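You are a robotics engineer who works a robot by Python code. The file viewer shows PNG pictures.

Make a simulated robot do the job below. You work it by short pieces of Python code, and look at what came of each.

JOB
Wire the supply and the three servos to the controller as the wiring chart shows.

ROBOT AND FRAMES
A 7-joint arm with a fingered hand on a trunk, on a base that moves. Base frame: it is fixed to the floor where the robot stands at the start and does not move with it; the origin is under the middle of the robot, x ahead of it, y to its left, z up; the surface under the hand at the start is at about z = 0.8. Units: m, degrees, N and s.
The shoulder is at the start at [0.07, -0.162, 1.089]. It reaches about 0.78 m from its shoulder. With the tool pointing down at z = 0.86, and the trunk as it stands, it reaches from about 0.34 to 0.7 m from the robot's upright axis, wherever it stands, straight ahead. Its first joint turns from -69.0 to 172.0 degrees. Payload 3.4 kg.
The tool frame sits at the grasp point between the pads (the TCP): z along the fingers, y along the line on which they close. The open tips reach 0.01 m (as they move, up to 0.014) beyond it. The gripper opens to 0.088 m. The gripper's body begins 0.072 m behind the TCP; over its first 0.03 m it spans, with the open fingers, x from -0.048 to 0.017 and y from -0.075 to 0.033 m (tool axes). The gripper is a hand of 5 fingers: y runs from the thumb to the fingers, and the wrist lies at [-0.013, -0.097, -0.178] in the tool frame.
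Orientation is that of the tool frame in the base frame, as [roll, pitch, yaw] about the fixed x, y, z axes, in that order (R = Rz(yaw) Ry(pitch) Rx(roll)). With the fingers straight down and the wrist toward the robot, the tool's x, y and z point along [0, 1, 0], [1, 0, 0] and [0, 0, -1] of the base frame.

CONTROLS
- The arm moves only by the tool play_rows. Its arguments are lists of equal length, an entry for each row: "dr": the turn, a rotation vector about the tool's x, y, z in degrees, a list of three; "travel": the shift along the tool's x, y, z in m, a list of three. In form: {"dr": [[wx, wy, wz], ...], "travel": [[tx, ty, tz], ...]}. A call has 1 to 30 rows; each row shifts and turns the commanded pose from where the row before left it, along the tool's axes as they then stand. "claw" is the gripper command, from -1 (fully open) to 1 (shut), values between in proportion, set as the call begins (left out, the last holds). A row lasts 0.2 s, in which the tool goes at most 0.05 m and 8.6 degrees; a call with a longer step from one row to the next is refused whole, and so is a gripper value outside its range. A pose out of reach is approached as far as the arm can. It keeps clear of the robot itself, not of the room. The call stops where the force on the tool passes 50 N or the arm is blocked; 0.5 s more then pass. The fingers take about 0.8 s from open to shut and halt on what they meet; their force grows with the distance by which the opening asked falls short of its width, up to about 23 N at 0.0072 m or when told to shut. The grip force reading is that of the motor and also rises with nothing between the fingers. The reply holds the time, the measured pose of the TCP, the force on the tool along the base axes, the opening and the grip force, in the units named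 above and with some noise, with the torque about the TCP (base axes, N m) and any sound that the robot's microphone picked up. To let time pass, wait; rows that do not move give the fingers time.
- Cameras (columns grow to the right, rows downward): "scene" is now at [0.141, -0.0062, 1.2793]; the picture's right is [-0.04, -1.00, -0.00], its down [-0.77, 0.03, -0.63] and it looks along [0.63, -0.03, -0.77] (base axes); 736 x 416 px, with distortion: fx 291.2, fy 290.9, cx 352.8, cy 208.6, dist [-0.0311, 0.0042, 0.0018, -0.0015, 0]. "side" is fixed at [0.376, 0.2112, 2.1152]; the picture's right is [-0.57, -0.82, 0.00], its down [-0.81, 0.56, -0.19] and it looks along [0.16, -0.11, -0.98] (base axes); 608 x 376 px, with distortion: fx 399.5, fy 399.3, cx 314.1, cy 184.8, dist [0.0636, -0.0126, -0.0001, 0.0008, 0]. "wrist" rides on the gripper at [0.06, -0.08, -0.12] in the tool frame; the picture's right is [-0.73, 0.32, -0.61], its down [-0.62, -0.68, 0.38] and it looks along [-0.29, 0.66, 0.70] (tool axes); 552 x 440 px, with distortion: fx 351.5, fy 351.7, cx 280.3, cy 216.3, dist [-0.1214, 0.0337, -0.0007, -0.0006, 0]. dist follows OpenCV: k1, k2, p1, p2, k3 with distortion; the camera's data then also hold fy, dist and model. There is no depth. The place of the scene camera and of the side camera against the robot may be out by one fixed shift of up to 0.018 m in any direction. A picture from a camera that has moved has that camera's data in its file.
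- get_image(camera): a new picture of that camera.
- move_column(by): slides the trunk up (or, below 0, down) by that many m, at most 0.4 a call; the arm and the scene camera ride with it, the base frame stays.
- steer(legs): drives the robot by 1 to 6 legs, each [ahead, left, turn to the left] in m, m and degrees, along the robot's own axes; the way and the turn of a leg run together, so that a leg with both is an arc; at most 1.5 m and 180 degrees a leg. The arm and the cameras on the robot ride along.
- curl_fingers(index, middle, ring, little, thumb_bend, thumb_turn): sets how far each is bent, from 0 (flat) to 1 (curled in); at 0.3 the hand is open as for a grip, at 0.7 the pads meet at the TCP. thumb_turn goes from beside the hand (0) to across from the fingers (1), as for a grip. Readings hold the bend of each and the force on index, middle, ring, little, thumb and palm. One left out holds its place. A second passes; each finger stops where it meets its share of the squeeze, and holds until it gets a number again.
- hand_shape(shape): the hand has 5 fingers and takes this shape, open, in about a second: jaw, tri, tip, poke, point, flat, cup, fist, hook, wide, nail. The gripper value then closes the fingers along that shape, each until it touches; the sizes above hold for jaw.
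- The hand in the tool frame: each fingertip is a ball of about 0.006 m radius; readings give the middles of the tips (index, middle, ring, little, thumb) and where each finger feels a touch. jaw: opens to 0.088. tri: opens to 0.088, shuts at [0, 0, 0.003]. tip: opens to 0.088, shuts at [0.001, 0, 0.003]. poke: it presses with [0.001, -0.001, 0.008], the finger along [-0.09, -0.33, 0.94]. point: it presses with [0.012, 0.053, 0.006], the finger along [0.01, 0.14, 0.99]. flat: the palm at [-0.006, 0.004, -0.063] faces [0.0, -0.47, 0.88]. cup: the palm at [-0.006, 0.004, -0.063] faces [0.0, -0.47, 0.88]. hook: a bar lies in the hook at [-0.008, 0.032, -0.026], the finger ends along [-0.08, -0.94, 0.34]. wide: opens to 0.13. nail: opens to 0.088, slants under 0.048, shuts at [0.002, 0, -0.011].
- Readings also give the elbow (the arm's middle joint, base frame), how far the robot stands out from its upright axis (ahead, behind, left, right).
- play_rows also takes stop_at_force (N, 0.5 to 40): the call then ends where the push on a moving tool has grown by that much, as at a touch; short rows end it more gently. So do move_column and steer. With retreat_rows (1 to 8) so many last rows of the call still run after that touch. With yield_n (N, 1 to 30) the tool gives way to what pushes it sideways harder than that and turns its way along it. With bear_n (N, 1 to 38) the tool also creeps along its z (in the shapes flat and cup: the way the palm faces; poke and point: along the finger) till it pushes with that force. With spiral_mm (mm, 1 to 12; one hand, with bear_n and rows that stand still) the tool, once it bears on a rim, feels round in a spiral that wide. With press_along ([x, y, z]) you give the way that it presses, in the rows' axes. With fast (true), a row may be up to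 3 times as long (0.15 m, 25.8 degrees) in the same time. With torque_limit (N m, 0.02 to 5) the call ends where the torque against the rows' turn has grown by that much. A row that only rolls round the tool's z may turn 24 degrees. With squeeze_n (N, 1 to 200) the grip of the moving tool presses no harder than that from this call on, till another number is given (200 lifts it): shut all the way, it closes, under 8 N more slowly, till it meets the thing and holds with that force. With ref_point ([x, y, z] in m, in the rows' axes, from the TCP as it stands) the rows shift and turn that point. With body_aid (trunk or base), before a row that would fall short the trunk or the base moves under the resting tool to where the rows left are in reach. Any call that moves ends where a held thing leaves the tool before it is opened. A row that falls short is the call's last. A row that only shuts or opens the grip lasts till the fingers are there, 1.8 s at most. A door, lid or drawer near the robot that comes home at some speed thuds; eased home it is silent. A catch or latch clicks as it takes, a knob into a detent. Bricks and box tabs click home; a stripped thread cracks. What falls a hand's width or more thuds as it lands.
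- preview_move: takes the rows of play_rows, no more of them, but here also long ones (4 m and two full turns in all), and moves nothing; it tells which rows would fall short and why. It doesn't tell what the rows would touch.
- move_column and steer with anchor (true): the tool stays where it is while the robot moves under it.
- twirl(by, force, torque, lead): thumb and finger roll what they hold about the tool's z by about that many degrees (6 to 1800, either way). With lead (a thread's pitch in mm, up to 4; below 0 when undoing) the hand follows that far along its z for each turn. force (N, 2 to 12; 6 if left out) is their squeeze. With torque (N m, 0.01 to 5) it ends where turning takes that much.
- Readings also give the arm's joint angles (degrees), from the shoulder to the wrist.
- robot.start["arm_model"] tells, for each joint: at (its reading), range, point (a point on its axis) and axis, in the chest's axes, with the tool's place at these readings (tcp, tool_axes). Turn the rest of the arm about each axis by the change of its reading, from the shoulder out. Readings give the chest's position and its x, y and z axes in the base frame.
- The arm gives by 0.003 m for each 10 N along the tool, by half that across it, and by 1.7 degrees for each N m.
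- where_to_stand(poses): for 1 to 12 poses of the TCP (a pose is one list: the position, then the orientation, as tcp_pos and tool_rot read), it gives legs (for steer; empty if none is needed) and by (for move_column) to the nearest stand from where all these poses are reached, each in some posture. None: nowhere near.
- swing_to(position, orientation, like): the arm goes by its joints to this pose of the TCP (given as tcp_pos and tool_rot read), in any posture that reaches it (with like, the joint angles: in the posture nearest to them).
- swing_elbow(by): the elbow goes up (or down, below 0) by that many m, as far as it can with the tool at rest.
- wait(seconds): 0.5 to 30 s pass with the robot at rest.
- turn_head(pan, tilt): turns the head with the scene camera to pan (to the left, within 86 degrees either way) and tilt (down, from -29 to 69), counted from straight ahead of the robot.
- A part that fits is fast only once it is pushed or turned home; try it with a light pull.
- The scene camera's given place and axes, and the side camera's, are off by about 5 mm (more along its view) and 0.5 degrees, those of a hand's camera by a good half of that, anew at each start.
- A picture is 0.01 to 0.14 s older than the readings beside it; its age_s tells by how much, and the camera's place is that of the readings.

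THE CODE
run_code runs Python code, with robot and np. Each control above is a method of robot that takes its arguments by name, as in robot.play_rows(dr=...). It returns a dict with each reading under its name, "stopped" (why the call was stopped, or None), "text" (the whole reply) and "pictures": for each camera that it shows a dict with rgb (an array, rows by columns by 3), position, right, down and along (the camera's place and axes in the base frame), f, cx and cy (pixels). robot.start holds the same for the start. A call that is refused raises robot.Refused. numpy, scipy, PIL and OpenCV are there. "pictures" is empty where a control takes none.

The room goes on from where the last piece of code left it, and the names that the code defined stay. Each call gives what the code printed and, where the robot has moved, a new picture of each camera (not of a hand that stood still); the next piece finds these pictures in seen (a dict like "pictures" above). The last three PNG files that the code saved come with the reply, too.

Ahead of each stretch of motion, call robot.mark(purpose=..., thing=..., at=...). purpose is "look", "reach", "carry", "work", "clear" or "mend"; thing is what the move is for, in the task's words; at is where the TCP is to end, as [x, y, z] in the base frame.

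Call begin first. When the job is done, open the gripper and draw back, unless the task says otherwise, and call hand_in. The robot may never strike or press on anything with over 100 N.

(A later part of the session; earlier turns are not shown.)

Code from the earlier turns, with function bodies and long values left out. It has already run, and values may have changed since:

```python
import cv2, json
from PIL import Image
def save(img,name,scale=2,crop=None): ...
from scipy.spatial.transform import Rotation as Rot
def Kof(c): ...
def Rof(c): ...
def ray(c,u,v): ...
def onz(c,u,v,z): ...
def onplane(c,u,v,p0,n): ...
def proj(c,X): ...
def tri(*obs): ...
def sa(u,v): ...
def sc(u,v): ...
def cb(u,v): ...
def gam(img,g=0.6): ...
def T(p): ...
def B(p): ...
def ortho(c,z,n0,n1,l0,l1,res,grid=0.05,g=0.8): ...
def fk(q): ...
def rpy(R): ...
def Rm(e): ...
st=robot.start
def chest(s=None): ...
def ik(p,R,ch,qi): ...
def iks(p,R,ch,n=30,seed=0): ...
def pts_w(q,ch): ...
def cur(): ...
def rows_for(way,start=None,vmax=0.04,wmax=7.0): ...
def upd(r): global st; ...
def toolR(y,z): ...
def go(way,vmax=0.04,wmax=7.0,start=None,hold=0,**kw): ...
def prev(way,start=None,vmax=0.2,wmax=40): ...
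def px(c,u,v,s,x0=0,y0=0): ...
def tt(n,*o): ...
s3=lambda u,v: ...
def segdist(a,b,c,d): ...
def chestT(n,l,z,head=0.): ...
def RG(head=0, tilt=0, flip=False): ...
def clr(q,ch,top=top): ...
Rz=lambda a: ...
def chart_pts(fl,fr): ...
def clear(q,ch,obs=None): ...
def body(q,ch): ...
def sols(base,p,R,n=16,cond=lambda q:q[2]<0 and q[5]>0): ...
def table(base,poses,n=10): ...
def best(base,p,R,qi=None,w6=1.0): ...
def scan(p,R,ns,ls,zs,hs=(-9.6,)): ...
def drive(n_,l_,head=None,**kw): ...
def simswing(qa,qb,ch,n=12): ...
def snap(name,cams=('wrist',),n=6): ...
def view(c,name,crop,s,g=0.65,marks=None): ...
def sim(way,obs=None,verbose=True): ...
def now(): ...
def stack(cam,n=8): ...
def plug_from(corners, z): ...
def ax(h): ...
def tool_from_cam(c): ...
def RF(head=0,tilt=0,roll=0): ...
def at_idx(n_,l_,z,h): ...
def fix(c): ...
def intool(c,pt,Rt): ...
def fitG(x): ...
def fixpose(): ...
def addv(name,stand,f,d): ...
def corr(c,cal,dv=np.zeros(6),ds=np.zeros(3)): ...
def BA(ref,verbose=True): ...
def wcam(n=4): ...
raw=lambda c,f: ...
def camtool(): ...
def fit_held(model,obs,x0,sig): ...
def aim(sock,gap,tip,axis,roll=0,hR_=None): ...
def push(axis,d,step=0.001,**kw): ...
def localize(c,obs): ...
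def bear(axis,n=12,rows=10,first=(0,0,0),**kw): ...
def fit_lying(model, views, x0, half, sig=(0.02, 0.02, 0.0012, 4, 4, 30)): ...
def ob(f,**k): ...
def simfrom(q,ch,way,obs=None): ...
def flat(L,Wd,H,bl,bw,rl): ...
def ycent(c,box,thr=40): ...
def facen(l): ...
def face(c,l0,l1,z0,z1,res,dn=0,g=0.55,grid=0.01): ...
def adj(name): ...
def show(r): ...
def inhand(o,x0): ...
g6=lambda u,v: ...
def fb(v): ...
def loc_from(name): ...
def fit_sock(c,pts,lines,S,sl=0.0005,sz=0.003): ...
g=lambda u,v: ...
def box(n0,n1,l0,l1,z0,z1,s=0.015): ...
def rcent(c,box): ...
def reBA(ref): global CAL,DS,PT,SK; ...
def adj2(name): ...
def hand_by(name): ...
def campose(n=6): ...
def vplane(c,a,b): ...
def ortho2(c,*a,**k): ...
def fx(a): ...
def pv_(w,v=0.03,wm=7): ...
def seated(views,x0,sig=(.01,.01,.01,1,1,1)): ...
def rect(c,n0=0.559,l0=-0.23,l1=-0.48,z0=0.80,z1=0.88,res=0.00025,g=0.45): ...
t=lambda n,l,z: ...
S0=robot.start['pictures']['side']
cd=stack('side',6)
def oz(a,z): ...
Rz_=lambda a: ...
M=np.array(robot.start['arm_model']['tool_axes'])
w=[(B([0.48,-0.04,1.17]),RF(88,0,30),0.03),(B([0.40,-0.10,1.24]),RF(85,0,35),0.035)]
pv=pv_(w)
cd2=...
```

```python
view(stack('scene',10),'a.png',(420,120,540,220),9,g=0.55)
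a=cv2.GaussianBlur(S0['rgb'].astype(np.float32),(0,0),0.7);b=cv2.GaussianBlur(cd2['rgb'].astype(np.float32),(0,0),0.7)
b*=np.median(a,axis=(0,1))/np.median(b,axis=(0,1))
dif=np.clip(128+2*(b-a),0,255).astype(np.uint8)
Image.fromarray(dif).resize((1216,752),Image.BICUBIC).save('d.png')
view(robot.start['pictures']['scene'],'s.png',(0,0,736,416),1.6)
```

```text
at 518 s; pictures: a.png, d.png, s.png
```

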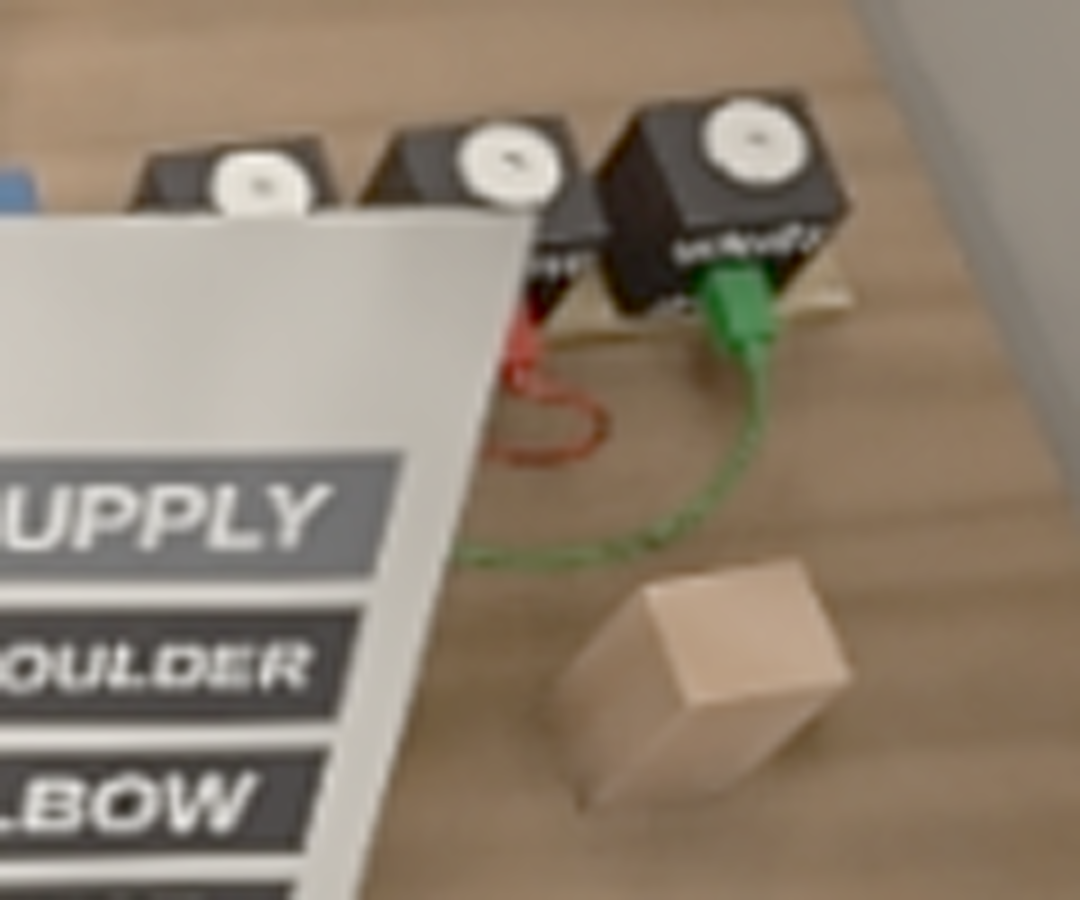

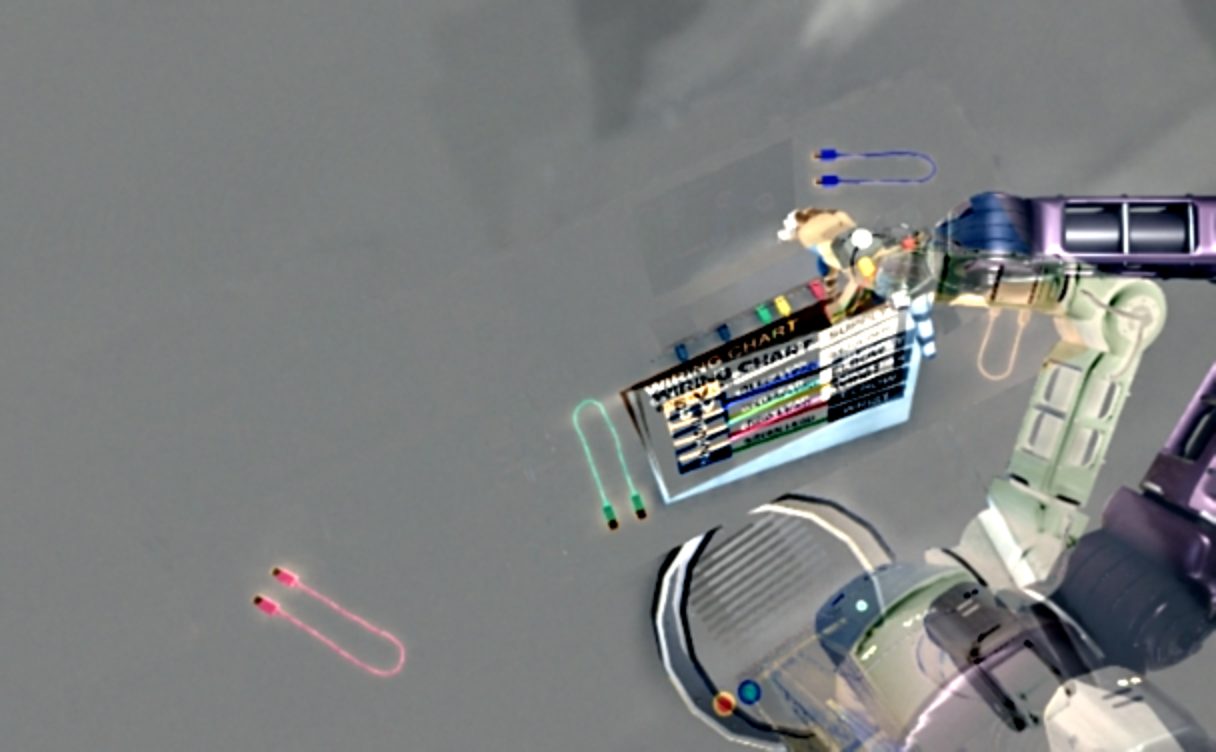

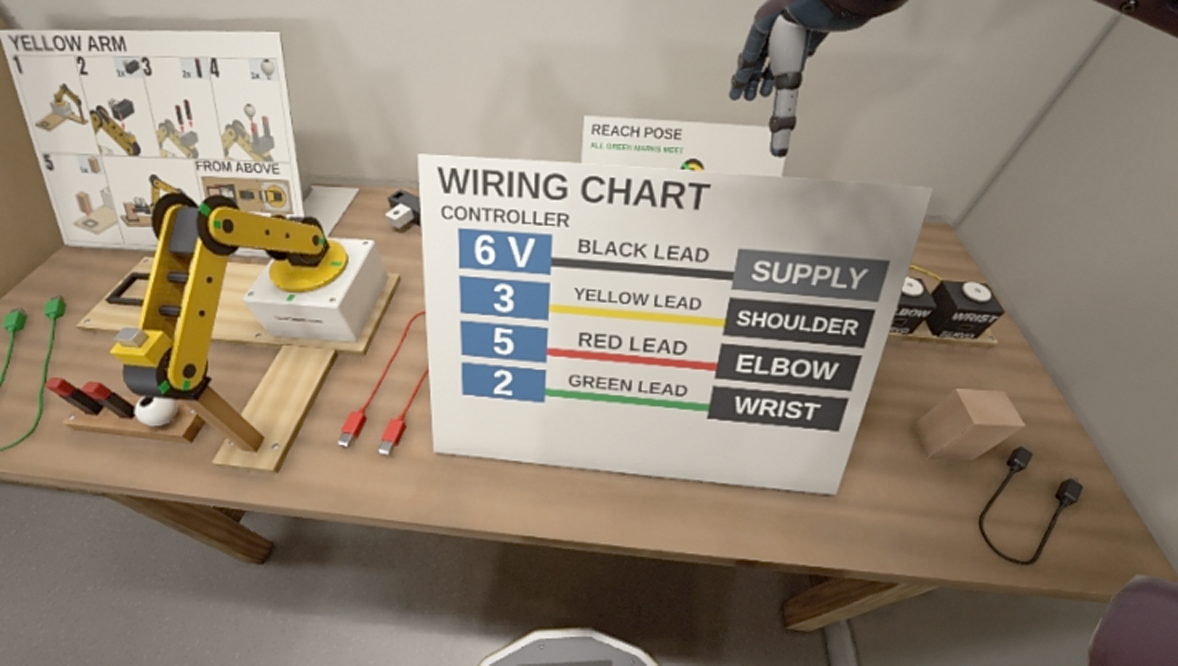

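Request:
hand_in()

```text
Handed in.
```

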